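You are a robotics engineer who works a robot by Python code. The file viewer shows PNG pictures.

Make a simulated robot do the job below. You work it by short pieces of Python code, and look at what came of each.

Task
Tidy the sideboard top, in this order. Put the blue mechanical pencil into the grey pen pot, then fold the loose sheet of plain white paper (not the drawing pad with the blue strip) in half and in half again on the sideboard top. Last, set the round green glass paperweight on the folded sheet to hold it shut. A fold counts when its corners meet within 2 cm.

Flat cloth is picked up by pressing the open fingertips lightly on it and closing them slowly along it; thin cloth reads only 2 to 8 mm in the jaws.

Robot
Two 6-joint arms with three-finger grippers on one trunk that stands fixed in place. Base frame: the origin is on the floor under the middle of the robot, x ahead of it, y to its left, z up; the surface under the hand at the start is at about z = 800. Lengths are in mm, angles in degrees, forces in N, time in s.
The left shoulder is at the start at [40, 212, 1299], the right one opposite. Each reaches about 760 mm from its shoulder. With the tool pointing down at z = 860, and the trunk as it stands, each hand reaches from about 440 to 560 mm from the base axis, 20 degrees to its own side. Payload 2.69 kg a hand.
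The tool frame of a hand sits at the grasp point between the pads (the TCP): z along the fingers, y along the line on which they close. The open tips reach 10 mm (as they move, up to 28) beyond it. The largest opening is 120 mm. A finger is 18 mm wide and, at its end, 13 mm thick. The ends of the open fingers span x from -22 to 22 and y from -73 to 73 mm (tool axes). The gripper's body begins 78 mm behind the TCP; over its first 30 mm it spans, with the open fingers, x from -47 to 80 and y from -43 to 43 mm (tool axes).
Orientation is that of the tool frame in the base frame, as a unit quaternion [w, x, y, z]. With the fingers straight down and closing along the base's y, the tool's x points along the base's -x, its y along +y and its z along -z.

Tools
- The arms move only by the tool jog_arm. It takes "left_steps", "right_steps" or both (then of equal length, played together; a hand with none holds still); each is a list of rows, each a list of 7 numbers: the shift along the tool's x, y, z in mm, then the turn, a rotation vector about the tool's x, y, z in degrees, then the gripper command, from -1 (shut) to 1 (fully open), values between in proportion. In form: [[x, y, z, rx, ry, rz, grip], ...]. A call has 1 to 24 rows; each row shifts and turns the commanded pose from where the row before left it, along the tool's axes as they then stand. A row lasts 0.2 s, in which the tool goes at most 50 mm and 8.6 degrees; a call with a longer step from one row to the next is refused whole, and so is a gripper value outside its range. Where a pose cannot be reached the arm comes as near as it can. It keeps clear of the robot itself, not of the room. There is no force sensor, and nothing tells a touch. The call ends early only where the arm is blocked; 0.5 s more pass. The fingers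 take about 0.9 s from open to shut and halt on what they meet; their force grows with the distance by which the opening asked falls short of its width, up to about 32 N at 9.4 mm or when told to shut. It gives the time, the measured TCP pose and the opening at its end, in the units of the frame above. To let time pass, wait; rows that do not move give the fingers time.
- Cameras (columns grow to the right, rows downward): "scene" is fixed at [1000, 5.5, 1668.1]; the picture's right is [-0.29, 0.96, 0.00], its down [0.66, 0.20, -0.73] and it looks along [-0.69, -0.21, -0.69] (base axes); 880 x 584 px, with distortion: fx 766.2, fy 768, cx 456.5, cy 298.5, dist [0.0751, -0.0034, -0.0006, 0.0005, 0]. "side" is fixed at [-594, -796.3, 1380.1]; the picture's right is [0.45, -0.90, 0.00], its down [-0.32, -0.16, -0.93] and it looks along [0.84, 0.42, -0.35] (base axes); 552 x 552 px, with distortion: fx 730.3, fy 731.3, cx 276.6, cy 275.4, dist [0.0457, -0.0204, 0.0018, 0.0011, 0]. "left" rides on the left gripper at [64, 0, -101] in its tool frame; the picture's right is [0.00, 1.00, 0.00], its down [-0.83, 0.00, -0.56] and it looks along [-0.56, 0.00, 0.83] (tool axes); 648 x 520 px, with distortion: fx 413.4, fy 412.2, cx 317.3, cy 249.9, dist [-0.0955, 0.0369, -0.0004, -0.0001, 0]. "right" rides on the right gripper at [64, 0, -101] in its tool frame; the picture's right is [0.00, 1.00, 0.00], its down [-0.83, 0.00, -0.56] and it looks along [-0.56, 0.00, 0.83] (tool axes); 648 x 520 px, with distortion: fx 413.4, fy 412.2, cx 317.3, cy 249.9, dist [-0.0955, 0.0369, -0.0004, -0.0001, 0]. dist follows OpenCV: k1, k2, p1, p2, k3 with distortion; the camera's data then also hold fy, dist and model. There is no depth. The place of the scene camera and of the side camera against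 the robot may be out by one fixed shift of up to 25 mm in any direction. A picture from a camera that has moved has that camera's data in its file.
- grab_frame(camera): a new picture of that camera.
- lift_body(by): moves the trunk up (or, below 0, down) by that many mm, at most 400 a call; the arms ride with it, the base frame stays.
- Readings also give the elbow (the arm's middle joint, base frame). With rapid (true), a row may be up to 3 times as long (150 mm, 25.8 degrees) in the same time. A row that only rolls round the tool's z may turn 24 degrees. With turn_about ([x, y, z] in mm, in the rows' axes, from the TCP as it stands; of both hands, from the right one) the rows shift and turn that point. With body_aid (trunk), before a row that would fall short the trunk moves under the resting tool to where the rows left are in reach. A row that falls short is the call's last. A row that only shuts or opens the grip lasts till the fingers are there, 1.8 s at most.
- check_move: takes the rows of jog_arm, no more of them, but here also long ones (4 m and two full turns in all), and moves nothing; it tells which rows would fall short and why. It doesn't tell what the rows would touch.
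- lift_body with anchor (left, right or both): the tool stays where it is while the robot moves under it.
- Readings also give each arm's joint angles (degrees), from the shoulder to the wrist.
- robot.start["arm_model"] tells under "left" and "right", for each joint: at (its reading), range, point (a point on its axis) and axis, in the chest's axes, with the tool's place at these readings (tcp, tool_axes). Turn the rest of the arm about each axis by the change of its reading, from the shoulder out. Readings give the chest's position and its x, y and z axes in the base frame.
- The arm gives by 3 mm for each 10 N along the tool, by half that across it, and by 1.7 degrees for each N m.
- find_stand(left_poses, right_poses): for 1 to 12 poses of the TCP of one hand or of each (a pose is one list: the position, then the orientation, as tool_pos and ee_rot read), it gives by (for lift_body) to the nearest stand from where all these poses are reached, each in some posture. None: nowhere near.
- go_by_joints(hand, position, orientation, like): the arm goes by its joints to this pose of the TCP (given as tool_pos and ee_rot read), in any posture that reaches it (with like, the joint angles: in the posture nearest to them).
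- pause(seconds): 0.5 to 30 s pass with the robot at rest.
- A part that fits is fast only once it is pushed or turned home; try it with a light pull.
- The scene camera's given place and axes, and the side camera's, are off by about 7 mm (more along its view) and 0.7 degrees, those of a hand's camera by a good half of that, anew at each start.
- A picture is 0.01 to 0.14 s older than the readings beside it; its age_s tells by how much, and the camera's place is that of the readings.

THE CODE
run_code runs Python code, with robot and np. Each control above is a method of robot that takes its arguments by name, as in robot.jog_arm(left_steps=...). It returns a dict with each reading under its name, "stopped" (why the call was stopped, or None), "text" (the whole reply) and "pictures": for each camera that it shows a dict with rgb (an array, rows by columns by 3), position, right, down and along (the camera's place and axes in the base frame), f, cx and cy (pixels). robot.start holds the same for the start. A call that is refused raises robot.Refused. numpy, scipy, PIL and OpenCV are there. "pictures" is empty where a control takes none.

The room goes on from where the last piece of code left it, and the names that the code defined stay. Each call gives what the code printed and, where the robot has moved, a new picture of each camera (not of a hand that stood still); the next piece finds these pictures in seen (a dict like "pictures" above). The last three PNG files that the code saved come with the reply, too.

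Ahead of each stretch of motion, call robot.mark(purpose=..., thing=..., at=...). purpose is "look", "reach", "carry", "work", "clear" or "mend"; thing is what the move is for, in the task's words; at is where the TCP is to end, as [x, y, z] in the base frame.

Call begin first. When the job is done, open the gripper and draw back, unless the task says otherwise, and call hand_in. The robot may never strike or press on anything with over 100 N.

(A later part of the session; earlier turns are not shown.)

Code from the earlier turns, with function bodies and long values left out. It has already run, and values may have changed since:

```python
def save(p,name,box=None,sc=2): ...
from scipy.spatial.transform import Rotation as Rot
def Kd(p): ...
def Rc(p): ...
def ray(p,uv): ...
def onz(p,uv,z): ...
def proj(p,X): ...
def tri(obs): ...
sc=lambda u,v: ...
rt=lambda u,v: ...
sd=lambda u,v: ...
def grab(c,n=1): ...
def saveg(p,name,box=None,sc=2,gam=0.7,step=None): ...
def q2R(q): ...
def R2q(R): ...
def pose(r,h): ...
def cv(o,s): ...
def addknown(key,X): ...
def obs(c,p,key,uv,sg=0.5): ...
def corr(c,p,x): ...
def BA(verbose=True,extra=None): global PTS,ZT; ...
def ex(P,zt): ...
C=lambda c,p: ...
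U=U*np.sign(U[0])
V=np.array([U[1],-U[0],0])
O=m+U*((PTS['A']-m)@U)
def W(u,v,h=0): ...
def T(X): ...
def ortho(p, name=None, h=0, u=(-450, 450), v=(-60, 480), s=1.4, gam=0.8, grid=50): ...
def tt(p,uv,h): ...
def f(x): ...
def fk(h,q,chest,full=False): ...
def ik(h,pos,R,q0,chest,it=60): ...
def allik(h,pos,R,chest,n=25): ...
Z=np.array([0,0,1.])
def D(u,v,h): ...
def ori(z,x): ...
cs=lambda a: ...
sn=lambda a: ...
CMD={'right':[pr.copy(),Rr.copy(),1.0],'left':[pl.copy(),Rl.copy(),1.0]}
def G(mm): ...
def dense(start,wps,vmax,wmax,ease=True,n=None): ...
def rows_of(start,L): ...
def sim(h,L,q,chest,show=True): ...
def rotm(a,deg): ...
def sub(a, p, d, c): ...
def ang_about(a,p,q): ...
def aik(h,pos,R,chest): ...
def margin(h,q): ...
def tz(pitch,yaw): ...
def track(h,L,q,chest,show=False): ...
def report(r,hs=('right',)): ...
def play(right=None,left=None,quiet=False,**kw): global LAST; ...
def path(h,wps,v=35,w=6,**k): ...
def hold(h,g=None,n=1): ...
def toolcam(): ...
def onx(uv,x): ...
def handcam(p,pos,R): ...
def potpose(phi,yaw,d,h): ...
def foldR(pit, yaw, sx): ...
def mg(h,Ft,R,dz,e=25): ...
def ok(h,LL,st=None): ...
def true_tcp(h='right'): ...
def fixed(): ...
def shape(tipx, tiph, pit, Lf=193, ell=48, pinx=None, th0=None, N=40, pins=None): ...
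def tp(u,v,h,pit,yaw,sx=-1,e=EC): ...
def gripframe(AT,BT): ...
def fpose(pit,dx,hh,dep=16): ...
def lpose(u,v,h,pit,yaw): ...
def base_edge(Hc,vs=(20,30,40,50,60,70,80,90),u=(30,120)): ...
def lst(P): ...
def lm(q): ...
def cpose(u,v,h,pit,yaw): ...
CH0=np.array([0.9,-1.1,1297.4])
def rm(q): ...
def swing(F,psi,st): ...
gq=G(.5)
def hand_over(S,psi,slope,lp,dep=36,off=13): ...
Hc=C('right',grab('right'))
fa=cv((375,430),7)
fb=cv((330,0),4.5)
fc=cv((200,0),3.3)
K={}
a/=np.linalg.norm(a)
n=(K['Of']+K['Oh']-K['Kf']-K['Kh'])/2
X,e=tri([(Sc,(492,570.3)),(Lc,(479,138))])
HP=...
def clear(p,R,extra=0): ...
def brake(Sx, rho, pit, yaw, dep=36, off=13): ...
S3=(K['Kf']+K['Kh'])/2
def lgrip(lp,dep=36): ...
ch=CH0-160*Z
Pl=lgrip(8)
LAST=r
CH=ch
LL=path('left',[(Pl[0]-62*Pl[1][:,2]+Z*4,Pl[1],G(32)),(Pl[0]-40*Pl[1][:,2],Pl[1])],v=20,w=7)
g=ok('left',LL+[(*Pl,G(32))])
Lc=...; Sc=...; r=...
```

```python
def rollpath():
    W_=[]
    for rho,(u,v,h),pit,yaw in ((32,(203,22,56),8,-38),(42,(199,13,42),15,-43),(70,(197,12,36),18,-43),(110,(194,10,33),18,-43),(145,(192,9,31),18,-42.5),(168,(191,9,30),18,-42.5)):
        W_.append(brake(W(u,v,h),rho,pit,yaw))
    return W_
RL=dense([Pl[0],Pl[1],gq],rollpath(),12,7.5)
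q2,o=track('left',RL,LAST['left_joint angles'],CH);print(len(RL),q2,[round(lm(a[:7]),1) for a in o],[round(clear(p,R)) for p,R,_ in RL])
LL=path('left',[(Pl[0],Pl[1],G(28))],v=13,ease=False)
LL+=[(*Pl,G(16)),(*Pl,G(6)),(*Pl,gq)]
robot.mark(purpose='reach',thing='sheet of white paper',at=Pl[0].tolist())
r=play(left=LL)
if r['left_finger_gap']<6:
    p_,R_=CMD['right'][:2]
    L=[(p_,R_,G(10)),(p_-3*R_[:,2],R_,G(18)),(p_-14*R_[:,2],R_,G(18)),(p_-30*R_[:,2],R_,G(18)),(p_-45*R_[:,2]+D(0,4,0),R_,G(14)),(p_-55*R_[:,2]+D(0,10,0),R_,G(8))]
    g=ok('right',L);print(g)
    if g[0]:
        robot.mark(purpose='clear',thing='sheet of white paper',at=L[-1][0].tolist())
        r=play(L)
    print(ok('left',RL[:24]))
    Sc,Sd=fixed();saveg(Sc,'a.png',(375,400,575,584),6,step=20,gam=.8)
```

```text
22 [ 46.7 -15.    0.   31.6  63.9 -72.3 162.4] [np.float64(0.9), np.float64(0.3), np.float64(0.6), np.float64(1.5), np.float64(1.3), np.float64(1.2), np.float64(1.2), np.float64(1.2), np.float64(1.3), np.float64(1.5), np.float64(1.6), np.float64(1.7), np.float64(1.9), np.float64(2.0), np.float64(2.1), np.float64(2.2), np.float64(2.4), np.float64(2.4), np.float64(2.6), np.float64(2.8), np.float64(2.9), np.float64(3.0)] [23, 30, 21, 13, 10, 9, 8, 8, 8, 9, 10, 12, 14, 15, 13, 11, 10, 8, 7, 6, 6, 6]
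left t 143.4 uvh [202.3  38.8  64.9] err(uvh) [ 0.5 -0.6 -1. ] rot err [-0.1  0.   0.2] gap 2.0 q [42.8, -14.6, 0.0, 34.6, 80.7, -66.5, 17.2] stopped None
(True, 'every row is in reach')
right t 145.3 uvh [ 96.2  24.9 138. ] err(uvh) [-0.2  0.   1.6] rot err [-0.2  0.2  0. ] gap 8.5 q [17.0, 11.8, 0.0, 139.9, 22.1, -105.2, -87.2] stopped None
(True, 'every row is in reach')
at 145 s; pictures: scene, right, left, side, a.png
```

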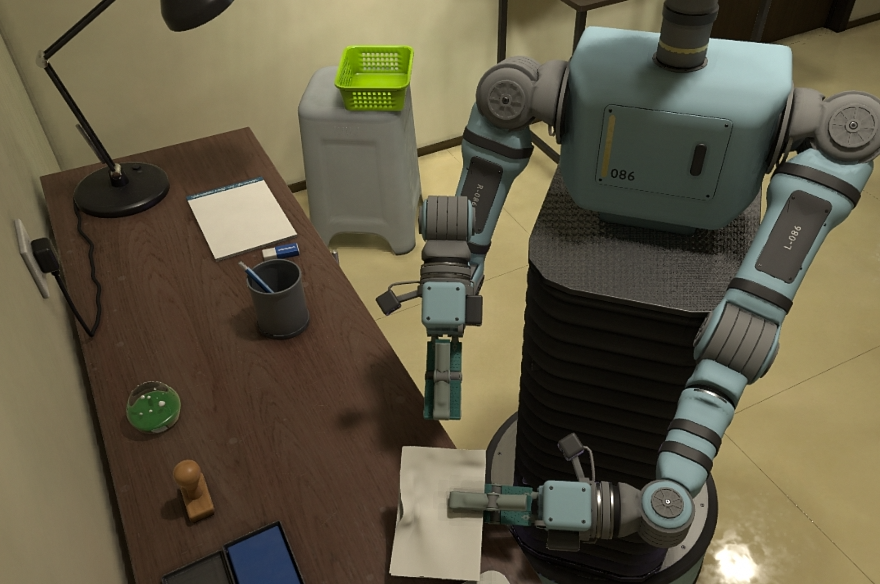

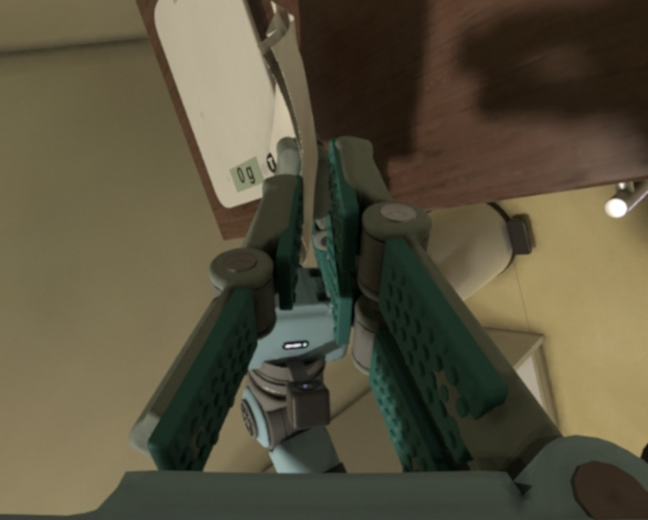

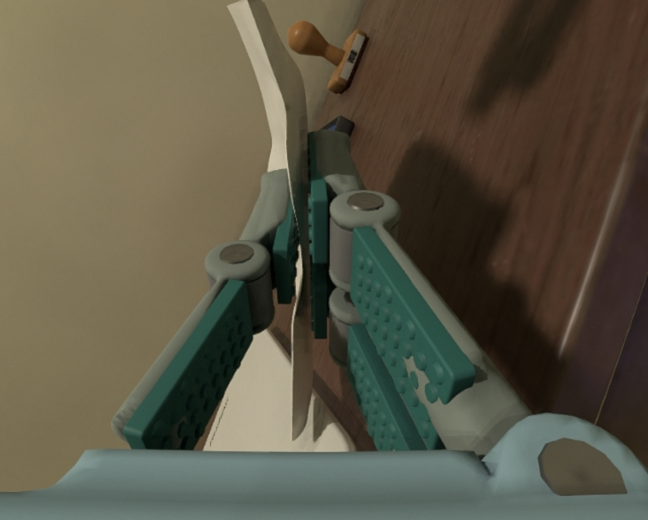

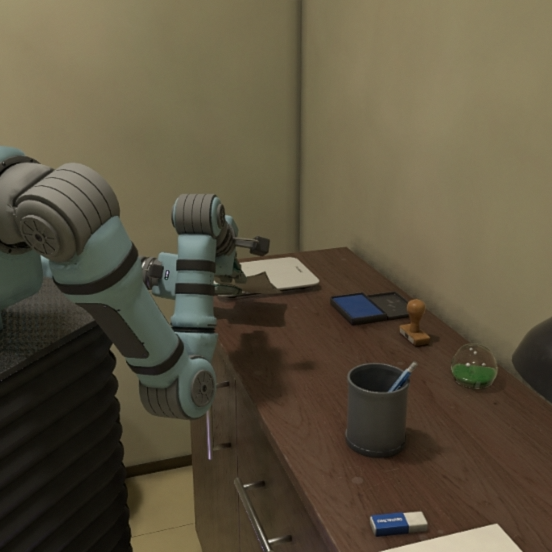

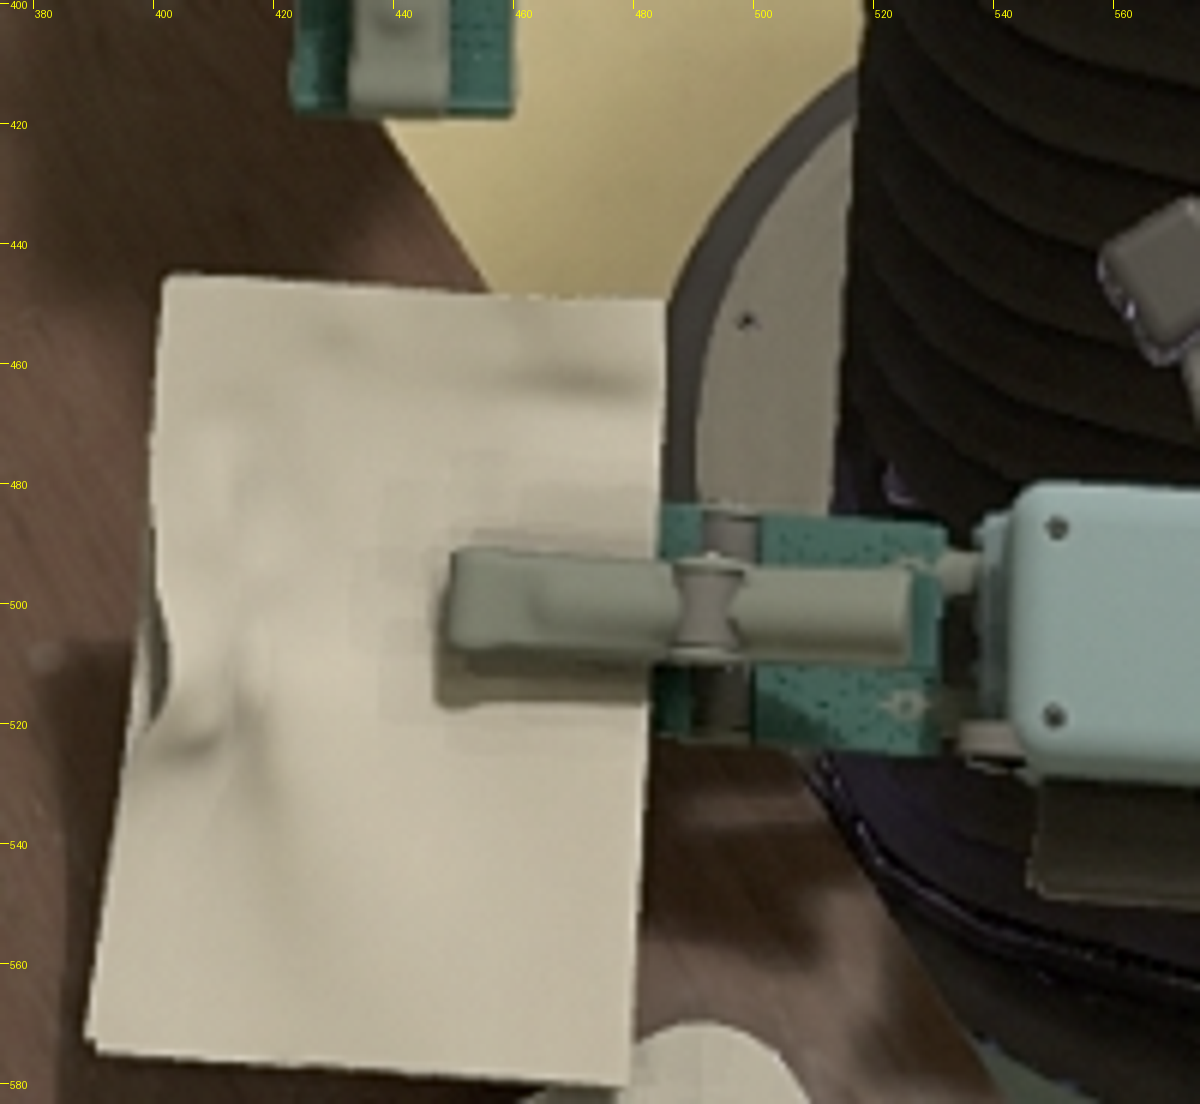

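```python
robot.mark(purpose='work',thing='sheet of white paper',at=RL[-1][0].tolist())
r=play(left=RL[:13])
Sc,Sd=fixed();saveg(Sc,'a.png',(355,430,555,584),6,step=20,gam=.8)
```

```text
left t 148.6 uvh [185.6  22.9  39. ] err(uvh) [-0.4 -0.1  1.8] rot err [0.2 0.1 0. ] gap 1.8 q [45.2, -15.5, 0.0, 37.2, 62.0, -74.4, 107.1] stopped None
at 149 s; pictures: scene, left, side, a.png
```

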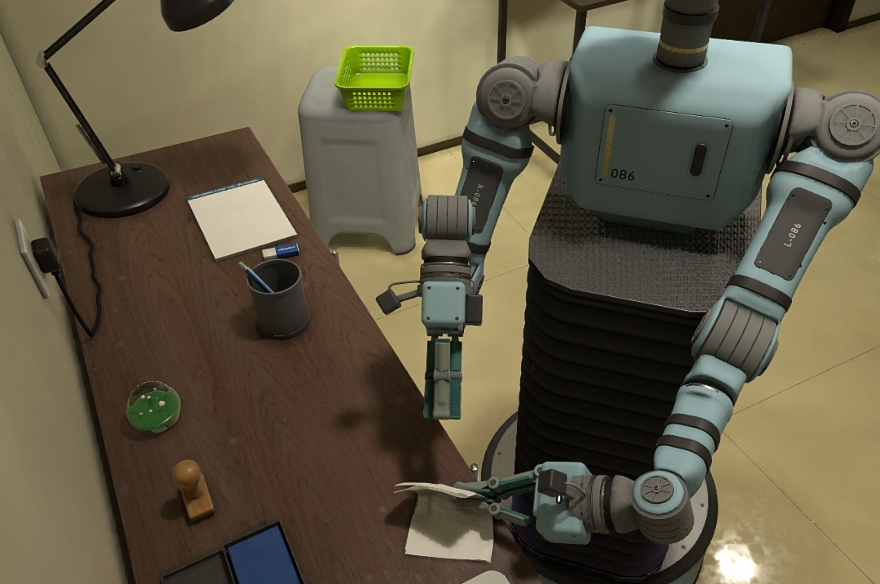

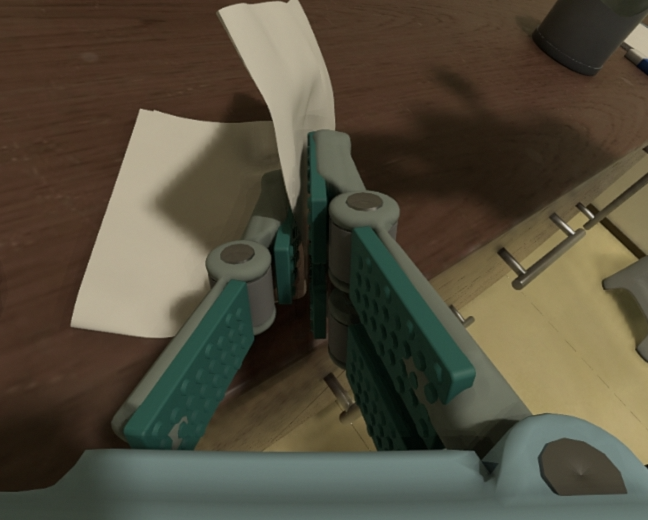

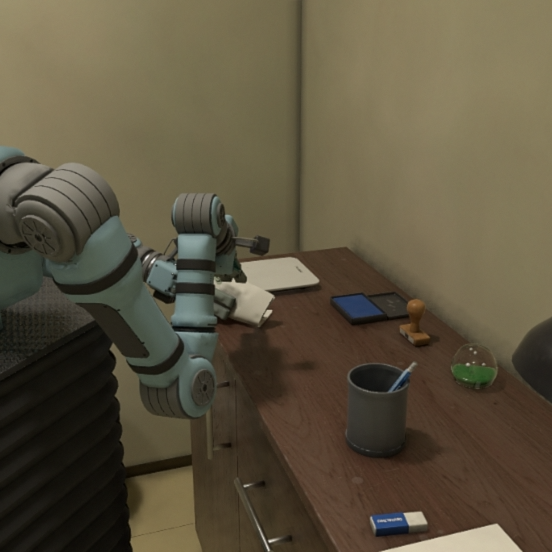

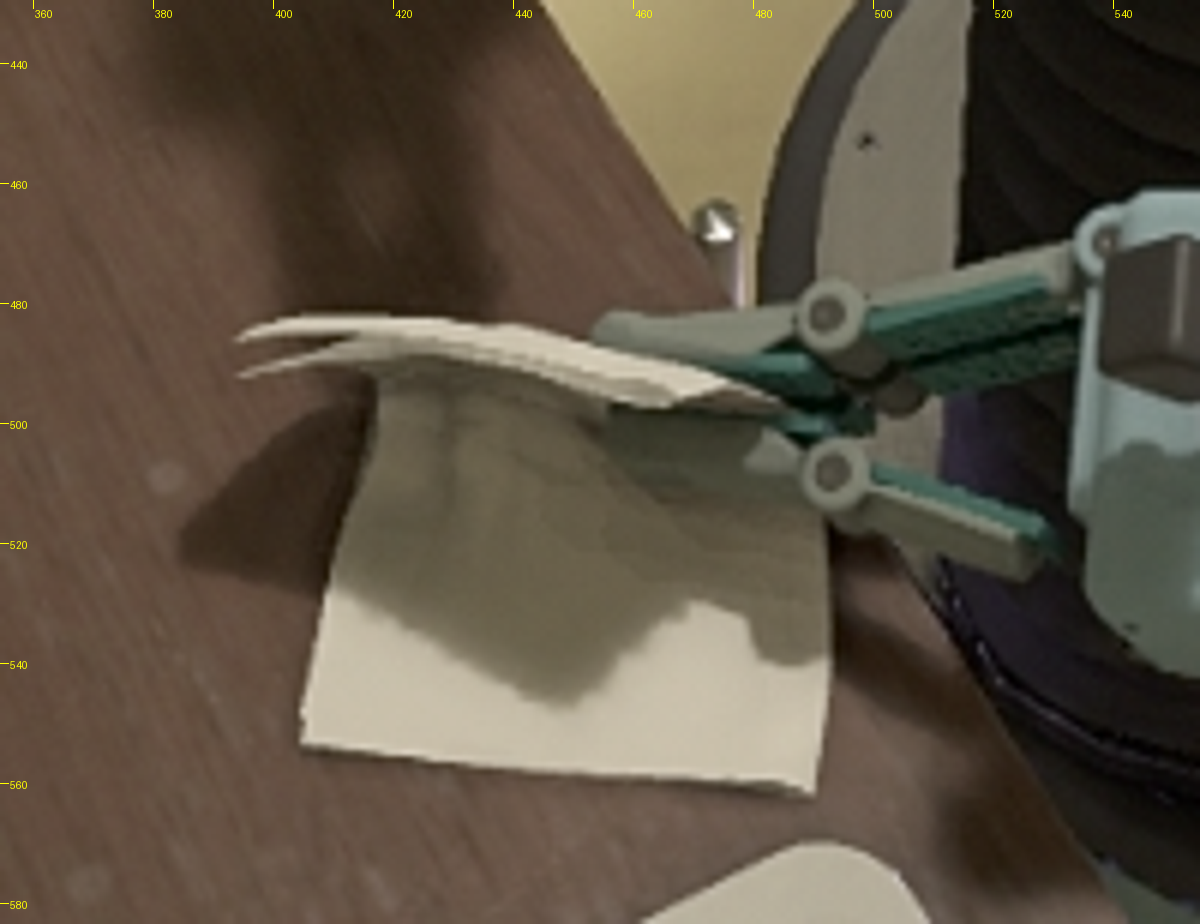

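```python
robot.mark(purpose='work',thing='sheet of white paper',at=RL[-1][0].tolist())
r=play(left=RL[13:])
Sc,Sd=fixed();Lc=C('left',grab('left'));Hc=C('right',grab('right'));saveg(Sc,'a.png',(375,455,535,584),7,step=20,gam=.8);saveg(Sd,'b.png',(200,270,300,345),10,step=20,gam=.8)
```

```text
left t 151.0 uvh [189.6  24.   27.1] err(uvh) [ 0.8 -0.5 -0.7] rot err [ 0.   0.2 -0.1] gap 1.8 q [47.1, -15.0, 0.0, 31.1, 63.9, -72.2, 162.6] stopped None
at 151 s; pictures: scene, left, side, a.png, b.png
```

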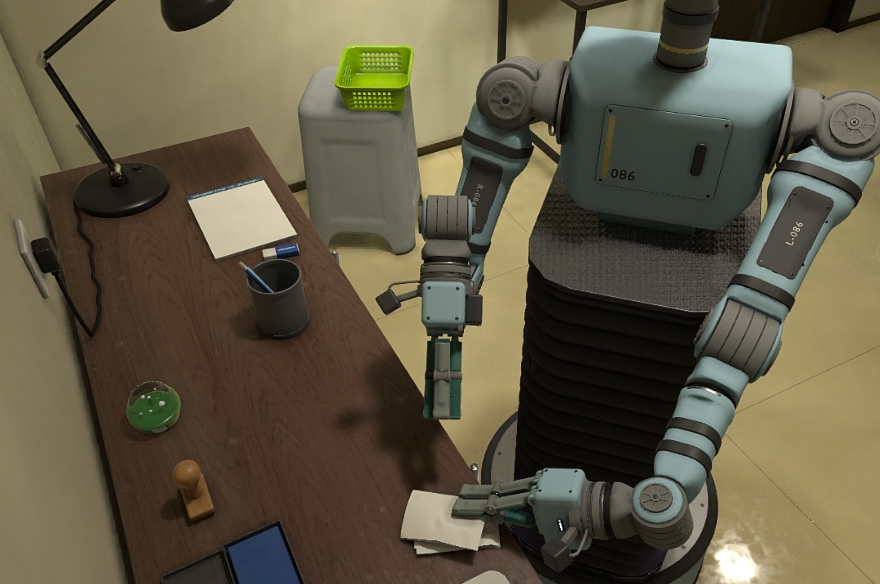

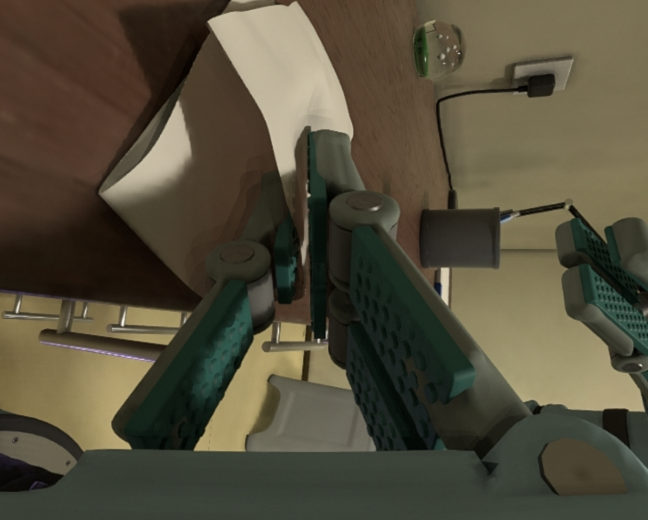

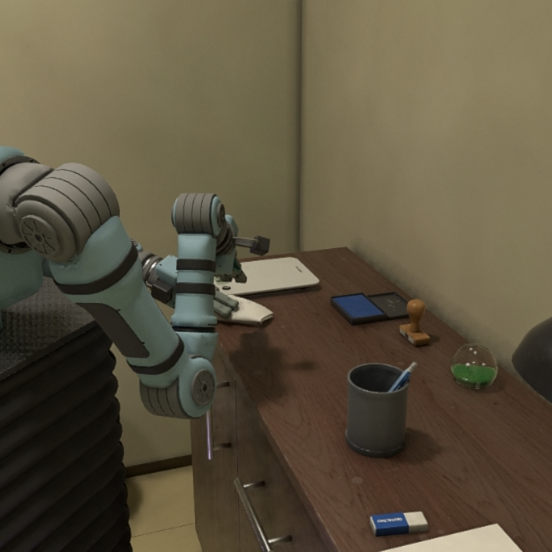

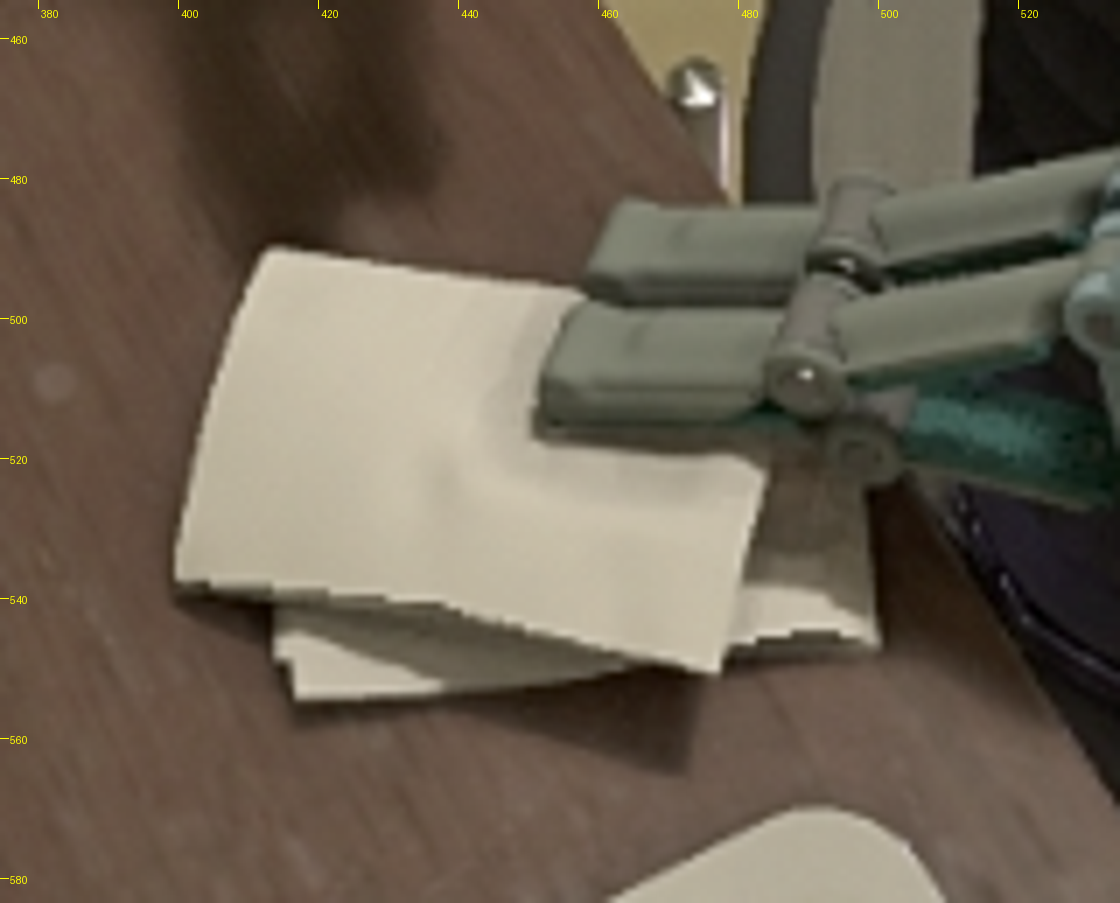

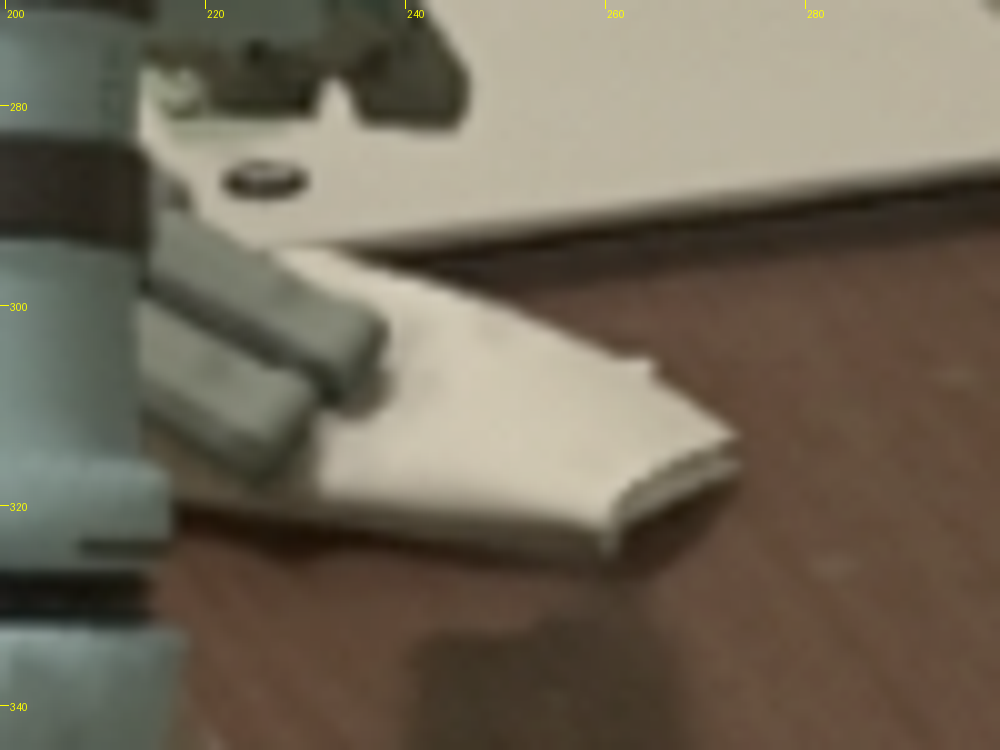

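```python
fa=cv((375,455),7);fb=cv((200,270),10);K={}
for k,o in {'Kflap':[(Sc,fa(721,673)),(Lc,(208,22))],'Oflap':[(Sc,fa(176,581)),(Lc,(297,2)),(Sd,fb(738,436))],'Kbase':[(Sc,fa(880,646)),(Lc,(99,193))],'Obase':[(Sc,fa(294,700)),(Sd,fb(655,362))],'foldO':[(Sc,fa(272,246)),(Sd,fb(610,520)),(Lc,(352,137))]}.items():
    X,e=tri(o);K[k]=T(X);print(k,T(X),e)
print(tt(Sc,fa(294,700),4),tt(Sc,fa(274,657),2))
Sc2=C('scene',grab('scene'));saveg(Sc2,'a.png',(375,455,535,584),7,step=20,gam=.8)
Hc=C('right',grab('right'));saveg(Hc,'b.png',(200,0,520,340),3,step=20,gam=.8)
```

```text
Kflap [240.5  54.2  27.5] [2.2, 2.2]
Oflap [171.1 124.3   8. ] [2.2, 2.3, 1.0]
Kbase [238.3  21.    4.9] [2.0, 2.0]
Obase [204.  117.4   9.8] [0.1, 0.1]
foldO [124.7  84.5  18.6] [1.7, 2.6, 3.4]
[201.  116.1   4. ] [191.1 115.4   2. ]
at 154 s; pictures: a.png, b.png
```

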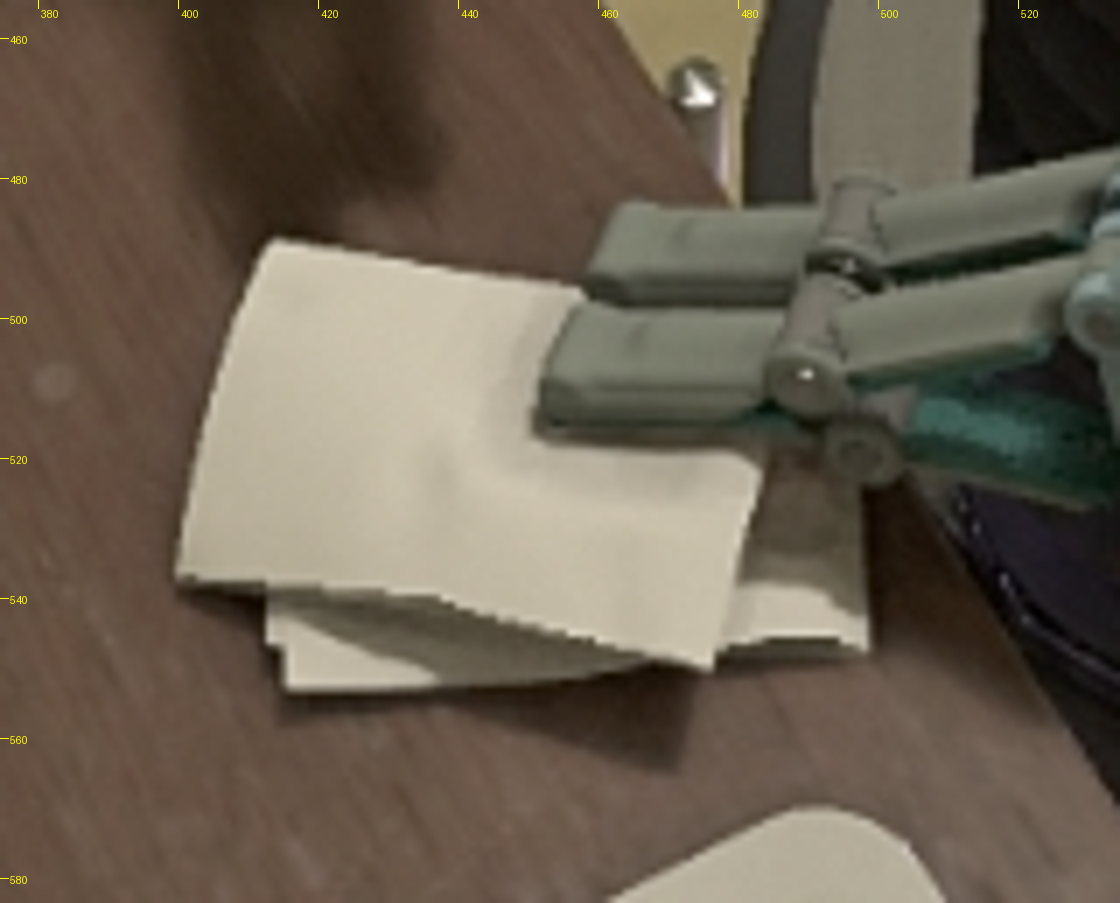

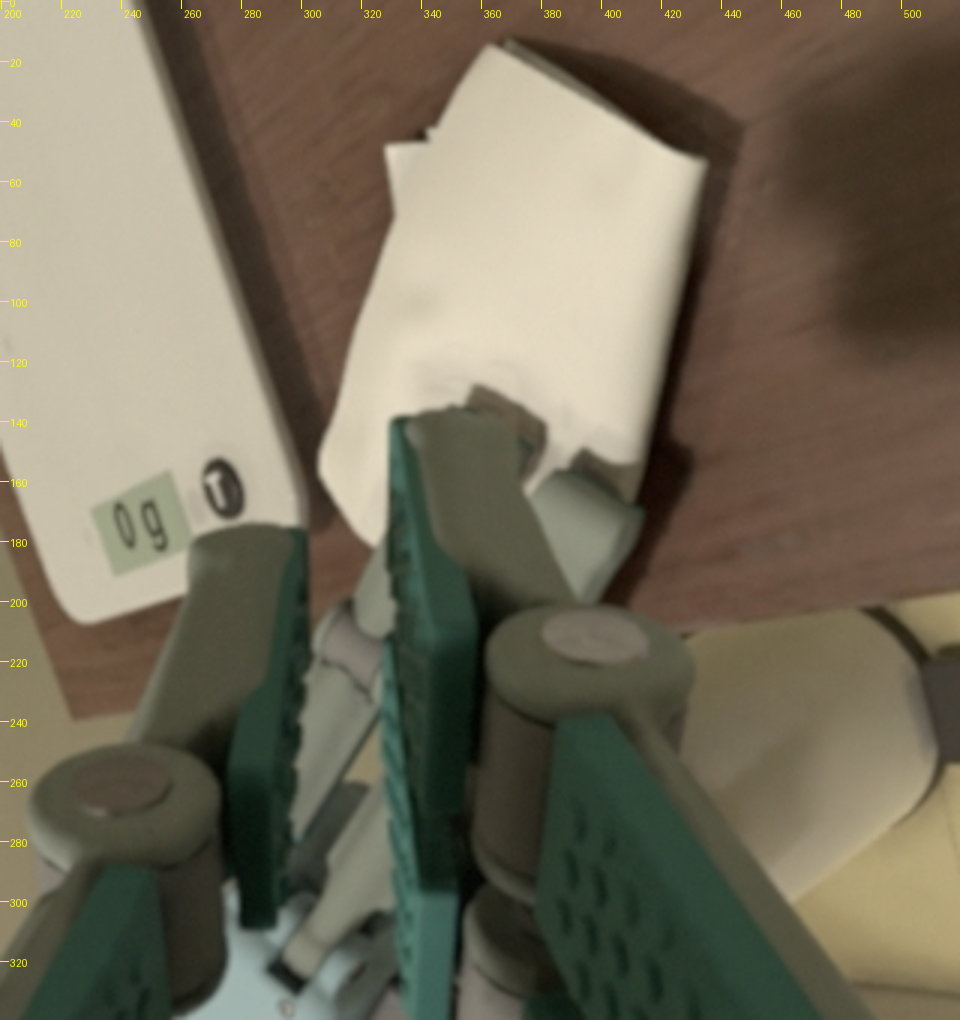

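```python
p_,R_=CMD['left'][:2];tip0=T(p_+23*R_[:,2]);print(tip0)
def ltip(tip,rho,pit,yaw):
    R=brake(W(0,0,0),rho,pit,yaw)[1];return (W(*tip)-23*R[:,2],R)
for tip,rho,pit,yaw in (((174,35,20),171,6,-42.5),((172,33,20),171,5,-44),((174,33,20),172,4,-43)):
    P=ltip(tip,rho,pit,yaw);L=path('left',[P],n=5);q2,o=track('left',L,LAST['left_joint angles'],CH);g=ok('left',L)
    print(tip,[round(clear(p,R),1) for p,R,_ in L],q2,round(lm(q2),1),g[1][:120])
    if g[0] and min(clear(p,R) for p,R,_ in L)>1.5: break
else: L=None
if L:
    robot.mark(purpose='mend',thing='sheet of white paper',at=L[-1][0].tolist())
    r=play(left=L)
    Sc,Sd=fixed();Lc=C('left',grab('left'));Hc=C('right',grab('right'));saveg(Sc,'a.png',(375,455,535,584),7,step=20,gam=.8);saveg(Hc,'b.png',(200,0,520,340),3,step=20,gam=.8)
```

```text
[174.   40.6  20.7]
(174, 35, 20) [np.float64(5.5), np.float64(5.1), np.float64(4.9), np.float64(4.8), np.float64(4.7)] [ 50.6 -13.7   0.   18.9  73.3 -70.8 152.9] 0.2 every row is in reach
left t 158.5 uvh [190.4  14.9  26.8] err(uvh) [ 1.  -3.2  4.4] rot err [ 3.5 -0.5  0.5] gap 1.8 q [55.0, -12.8, 0.0, 6.0, 81.4, -70.3, 143.7] stopped None
at 159 s; pictures: scene, left, side, a.png, b.png
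```

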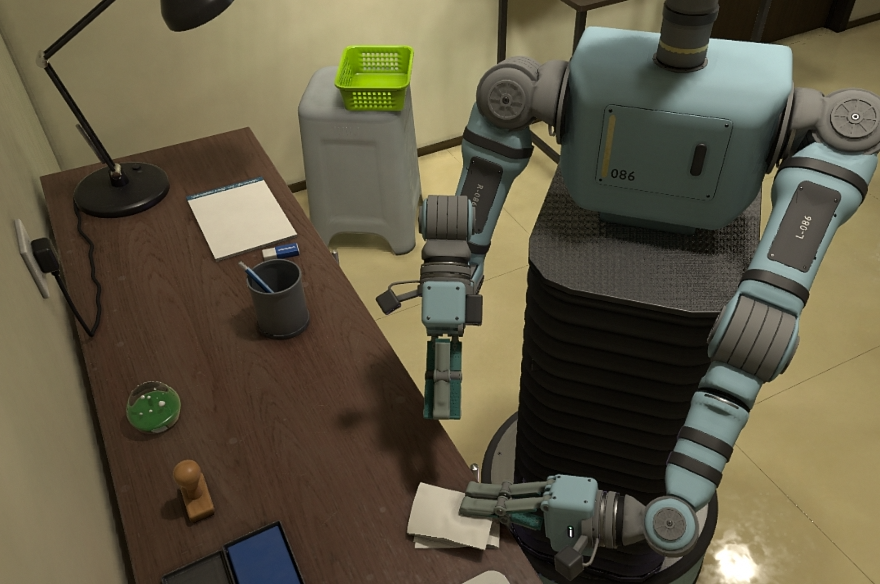

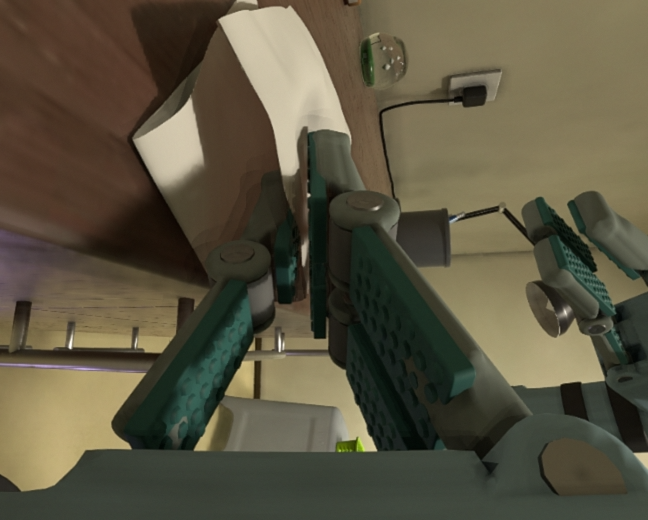

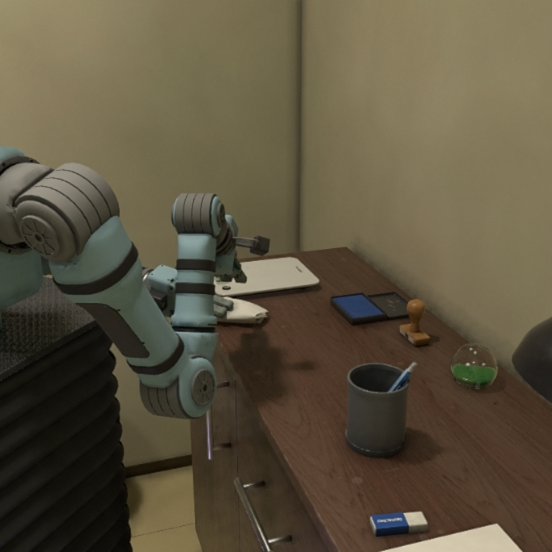

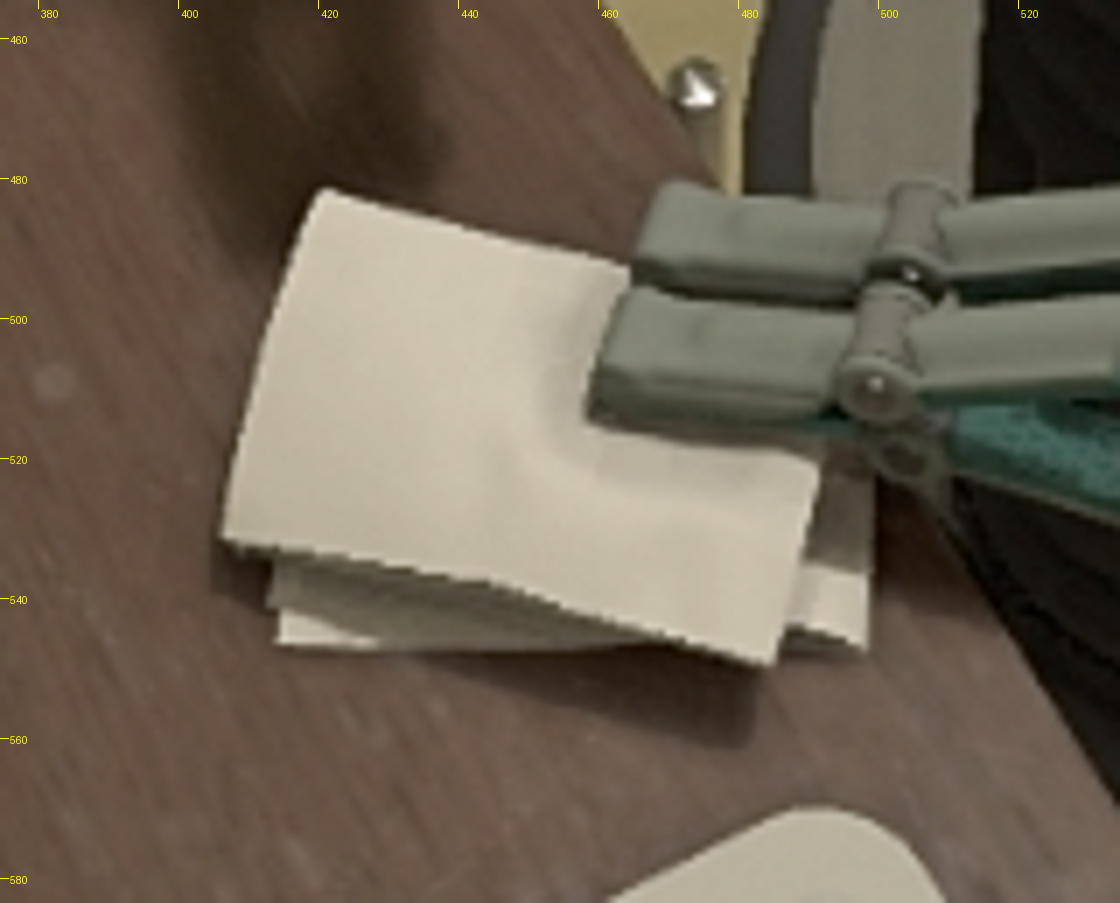

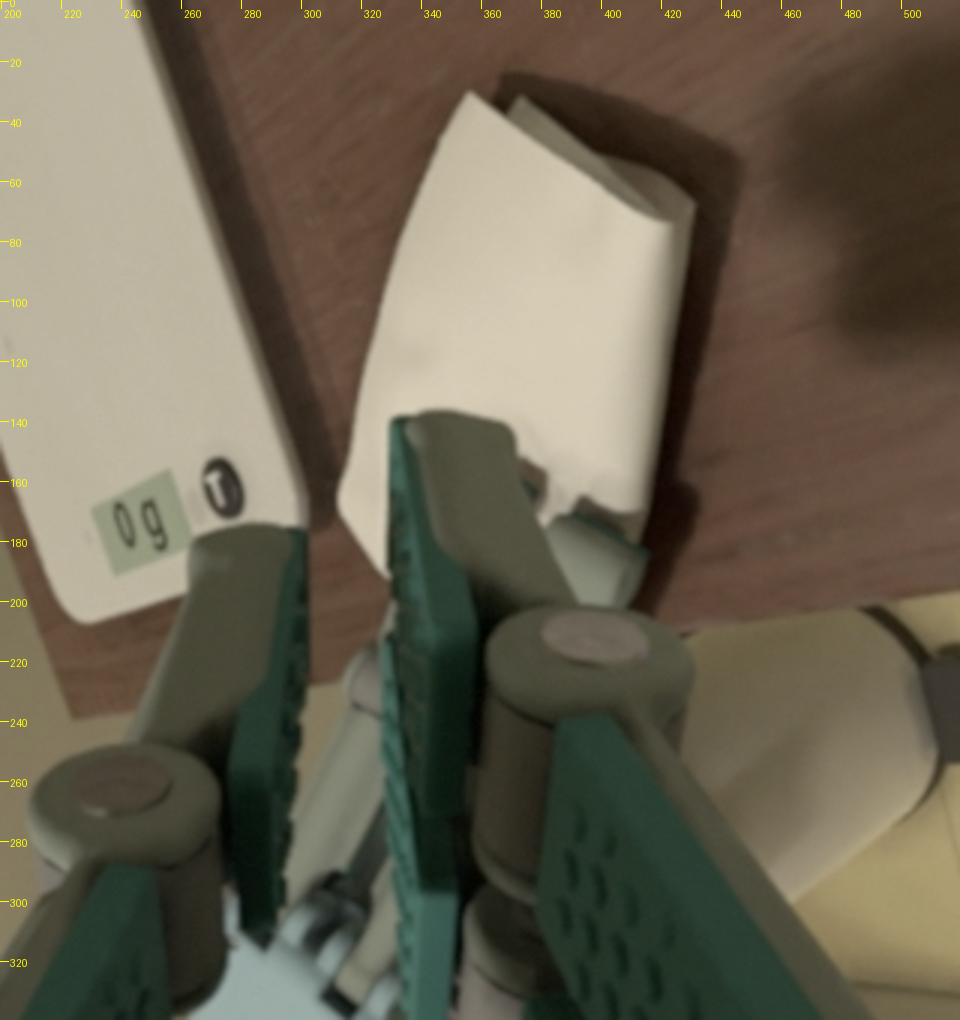

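```python
p,R=fk('left',LAST['left_joint angles'],CH);pm,Rm=pose(LAST,'left')
print('fk',T(p),np.degrees(Rot.from_matrix(R@CMD['left'][1].T).as_rotvec()),'read',T(pm),'pitch',np.degrees(np.arcsin(-Rm[2,2])),LAST['chest position'],LAST['left_elbow'])
X=T(pm+HP@Rm.T);d=np.where(X[:,1]>0,X[:,2],np.hypot(X[:,1],np.maximum(X[:,2],0)));i=np.argsort(d)[:6];print(np.c_[HP[i],X[i]])
fa=cv((375,455),7);fc=cv((200,0),3);K={}
for k,o in {'Kflap':[(Sc,fa(774,665)),(Lc,(218,21))],'Oflap':[(Sc,fa(222,538)),(Lc,(291,7)),(Hc,fc(471,91))],'Kbase':[(Sc,fa(866,649)),(Lc,(133,138))],'foldO':[(Sc,fa(324,187)),(Hc,fc(670,222))]}.items():
    X,e=tri(o);K[k]=T(X);print(k,T(X),e)
print('Obase',tt(Sc,fa(277,642),7),tt(Sc,fa(268,606),2))
Sc2=C('scene',grab('scene'));saveg(Sc2,'a.png',(400,460,620,584),5,step=20,gam=.6)
```

```text
fk [189.1  16.6  26.4] [ 3.4 -0.6  0.4] read [190.4  14.9  26.8] pitch 9.424532645417026 [0.1, 0.2, 1136.6] [291.1, 146.0, 995.7]
[[-10.  -14.   23.  171.4  24.9   7.7]
 [ 10.  -14.   23.  185.7  38.5  11.1]
 [ 47.  -43.  -78.  285.4 -10.8   5.5]
 [-10.  -19.  -22.  202.2  -8.2  10.2]
 [ 10.  -19.  -22.  216.5   5.4  13.6]
 [ 10.  -30.  -48.  236.2 -13.8   7.1]]
Kflap [241.7  44.2  23.7] [2.2, 2.2]
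Oflap [171.1 114.6  14. ] [2.2, 2.5, 2.5]
Kbase [237.7  23.3   4.8] [2.0, 2.0]
foldO [125.1  71.9  26.4] [0.8, 0.8]
Obase [191.4 114.7   7. ] [181.9 112.2   2. ]
at 161 s; pictures: a.png
```

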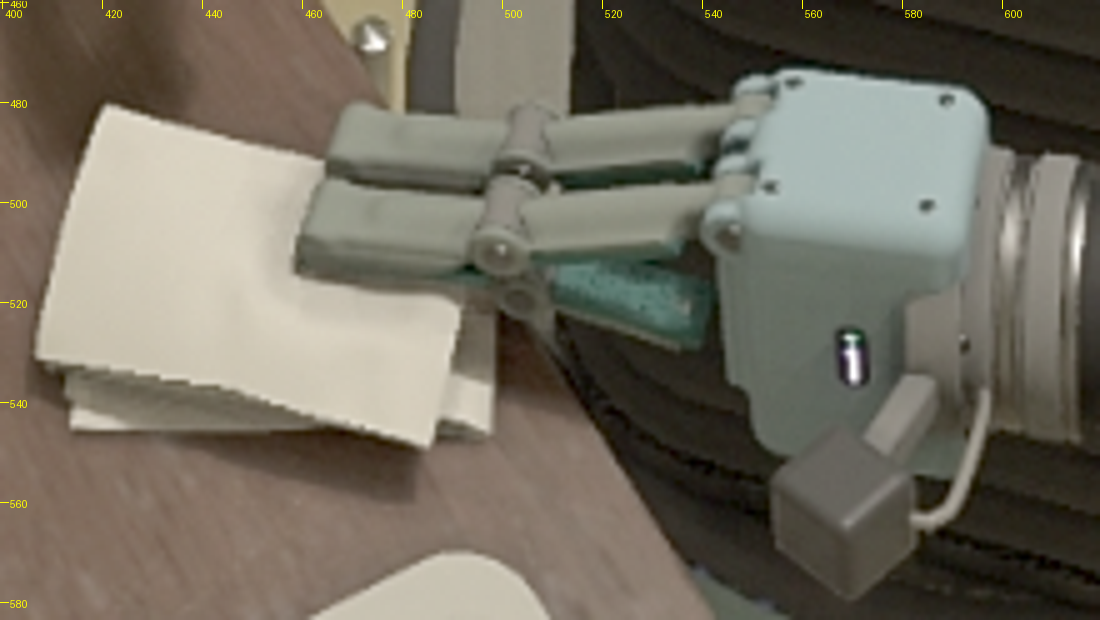

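```python
L=None
for tip,rho,pit,yaw in (((170,36,19.5),174,5,-36),((166,36,19.5),174,5,-36),((166,36,19.5),174,6,-37),((162,36,19.5),174,6,-37)):
    P=ltip(tip,rho,pit,yaw);qs=[q for q in aik('left',*P,CH) if q[5]<0]
    Lc_=path('left',[P],n=5);g=ok('left',Lc_);print(tip,yaw,[(np.round(q).tolist(),round(lm(q),1)) for q in qs],[round(clear(p,R),1) for p,R,_ in Lc_],g[1][:120])
    if g[0] and qs and max(lm(q) for q in qs)>1 and min(clear(p,R) for p,R,_ in Lc_)>2: L=Lc_;break
if L:
    robot.mark(purpose='mend',thing='sheet of white paper',at=L[-1][0].tolist())
    r=play(left=L)
    Sc,Sd=fixed();Lc=C('left',grab('left'));Hc=C('right',grab('right'));saveg(Sc,'a.png',(375,455,535,584),7,step=20,gam=.8);saveg(Hc,'b.png',(200,0,520,340),3,step=20,gam=.8)
```

```text
(170, 36, 19.5) -36 [([39.0, -14.0, 0.0, 33.0, 80.0, -68.0, 158.0], np.float64(0.8))] [np.float64(4.7), np.float64(4.7), np.float64(4.6), np.float64(4.6), np.float64(4.6)] every row is in reach
(166, 36, 19.5) -36 [([38.0, -14.0, 0.0, 35.0, 79.0, -68.0, 159.0], np.float64(0.1))] [np.float64(4.7), np.float64(4.7), np.float64(4.6), np.float64(4.6), np.float64(4.6)] every row is in reach
(166, 36, 19.5) -37 [([39.0, -14.0, 0.0, 34.0, 78.0, -69.0, 159.0], np.float64(0.5))] [np.float64(4.7), np.float64(4.7), np.float64(4.6), np.float64(4.6), np.float64(4.6)] every row is in reach
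(162, 36, 19.5) -37 [([38.0, -15.0, 0.0, 36.0, 77.0, -69.0, 160.0], np.float64(-0.2))] [np.float64(4.7), np.float64(4.7), np.float64(4.6), np.float64(4.6), np.float64(4.6)] every row is in reach
at 164 s; pictures: scene, side
```

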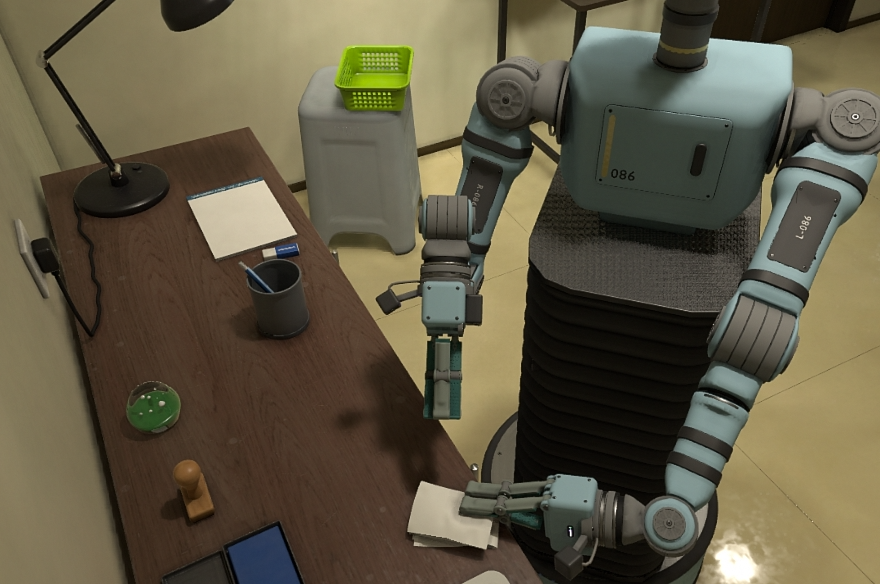

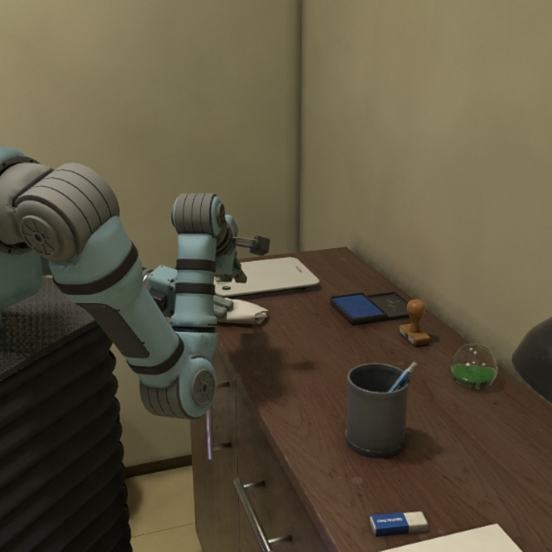

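```python
Sc,Sd=fixed()
saveg(Sc,'a.png',box=(380,180,680,400),sc=3.5,step=20)
pl=C('left',grab('left',3));pr=C('right',grab('right',3))
saveg(pl,'b.png',sc=1.6,step=50);saveg(pr,'c.png',sc=1.6,step=50)
print(LAST['text'])
```

```text
time: 158.5
left_tool_pos: [492.3, -122.3, 824.1]
left_ee_rot: [0.643, 0.762, -0.044, 0.072]
left_finger_gap: 1.8
left_joint angles: [55.0, -12.8, 0.0, 6.0, 81.4, -70.3, 143.7]
left_elbow: [291.1, 146.0, 995.7]
right_tool_pos: [433.5, -195.9, 935.6]
right_ee_rot: [-0.333, 0.72, -0.552, 0.257]
right_finger_gap: 8.5
right_joint angles: [17.2, 11.9, 0.0, 140.0, 22.2, -105.4, -87.1]
right_elbow: [150.7, -272.4, 873.6]
left joints allow a turn about the tool's z of: [20.0, -20.0]
trunk travel left (down, up): [-265.0, 232.0]
chest position: [0.1, 0.2, 1136.6]
chest axes: [[1.0, 0.0, 0.0], [0.0, 1.0, 0.0], [0.0, 0.0, 1.0]]
at 167 s; pictures: a.png, b.png, c.png
```

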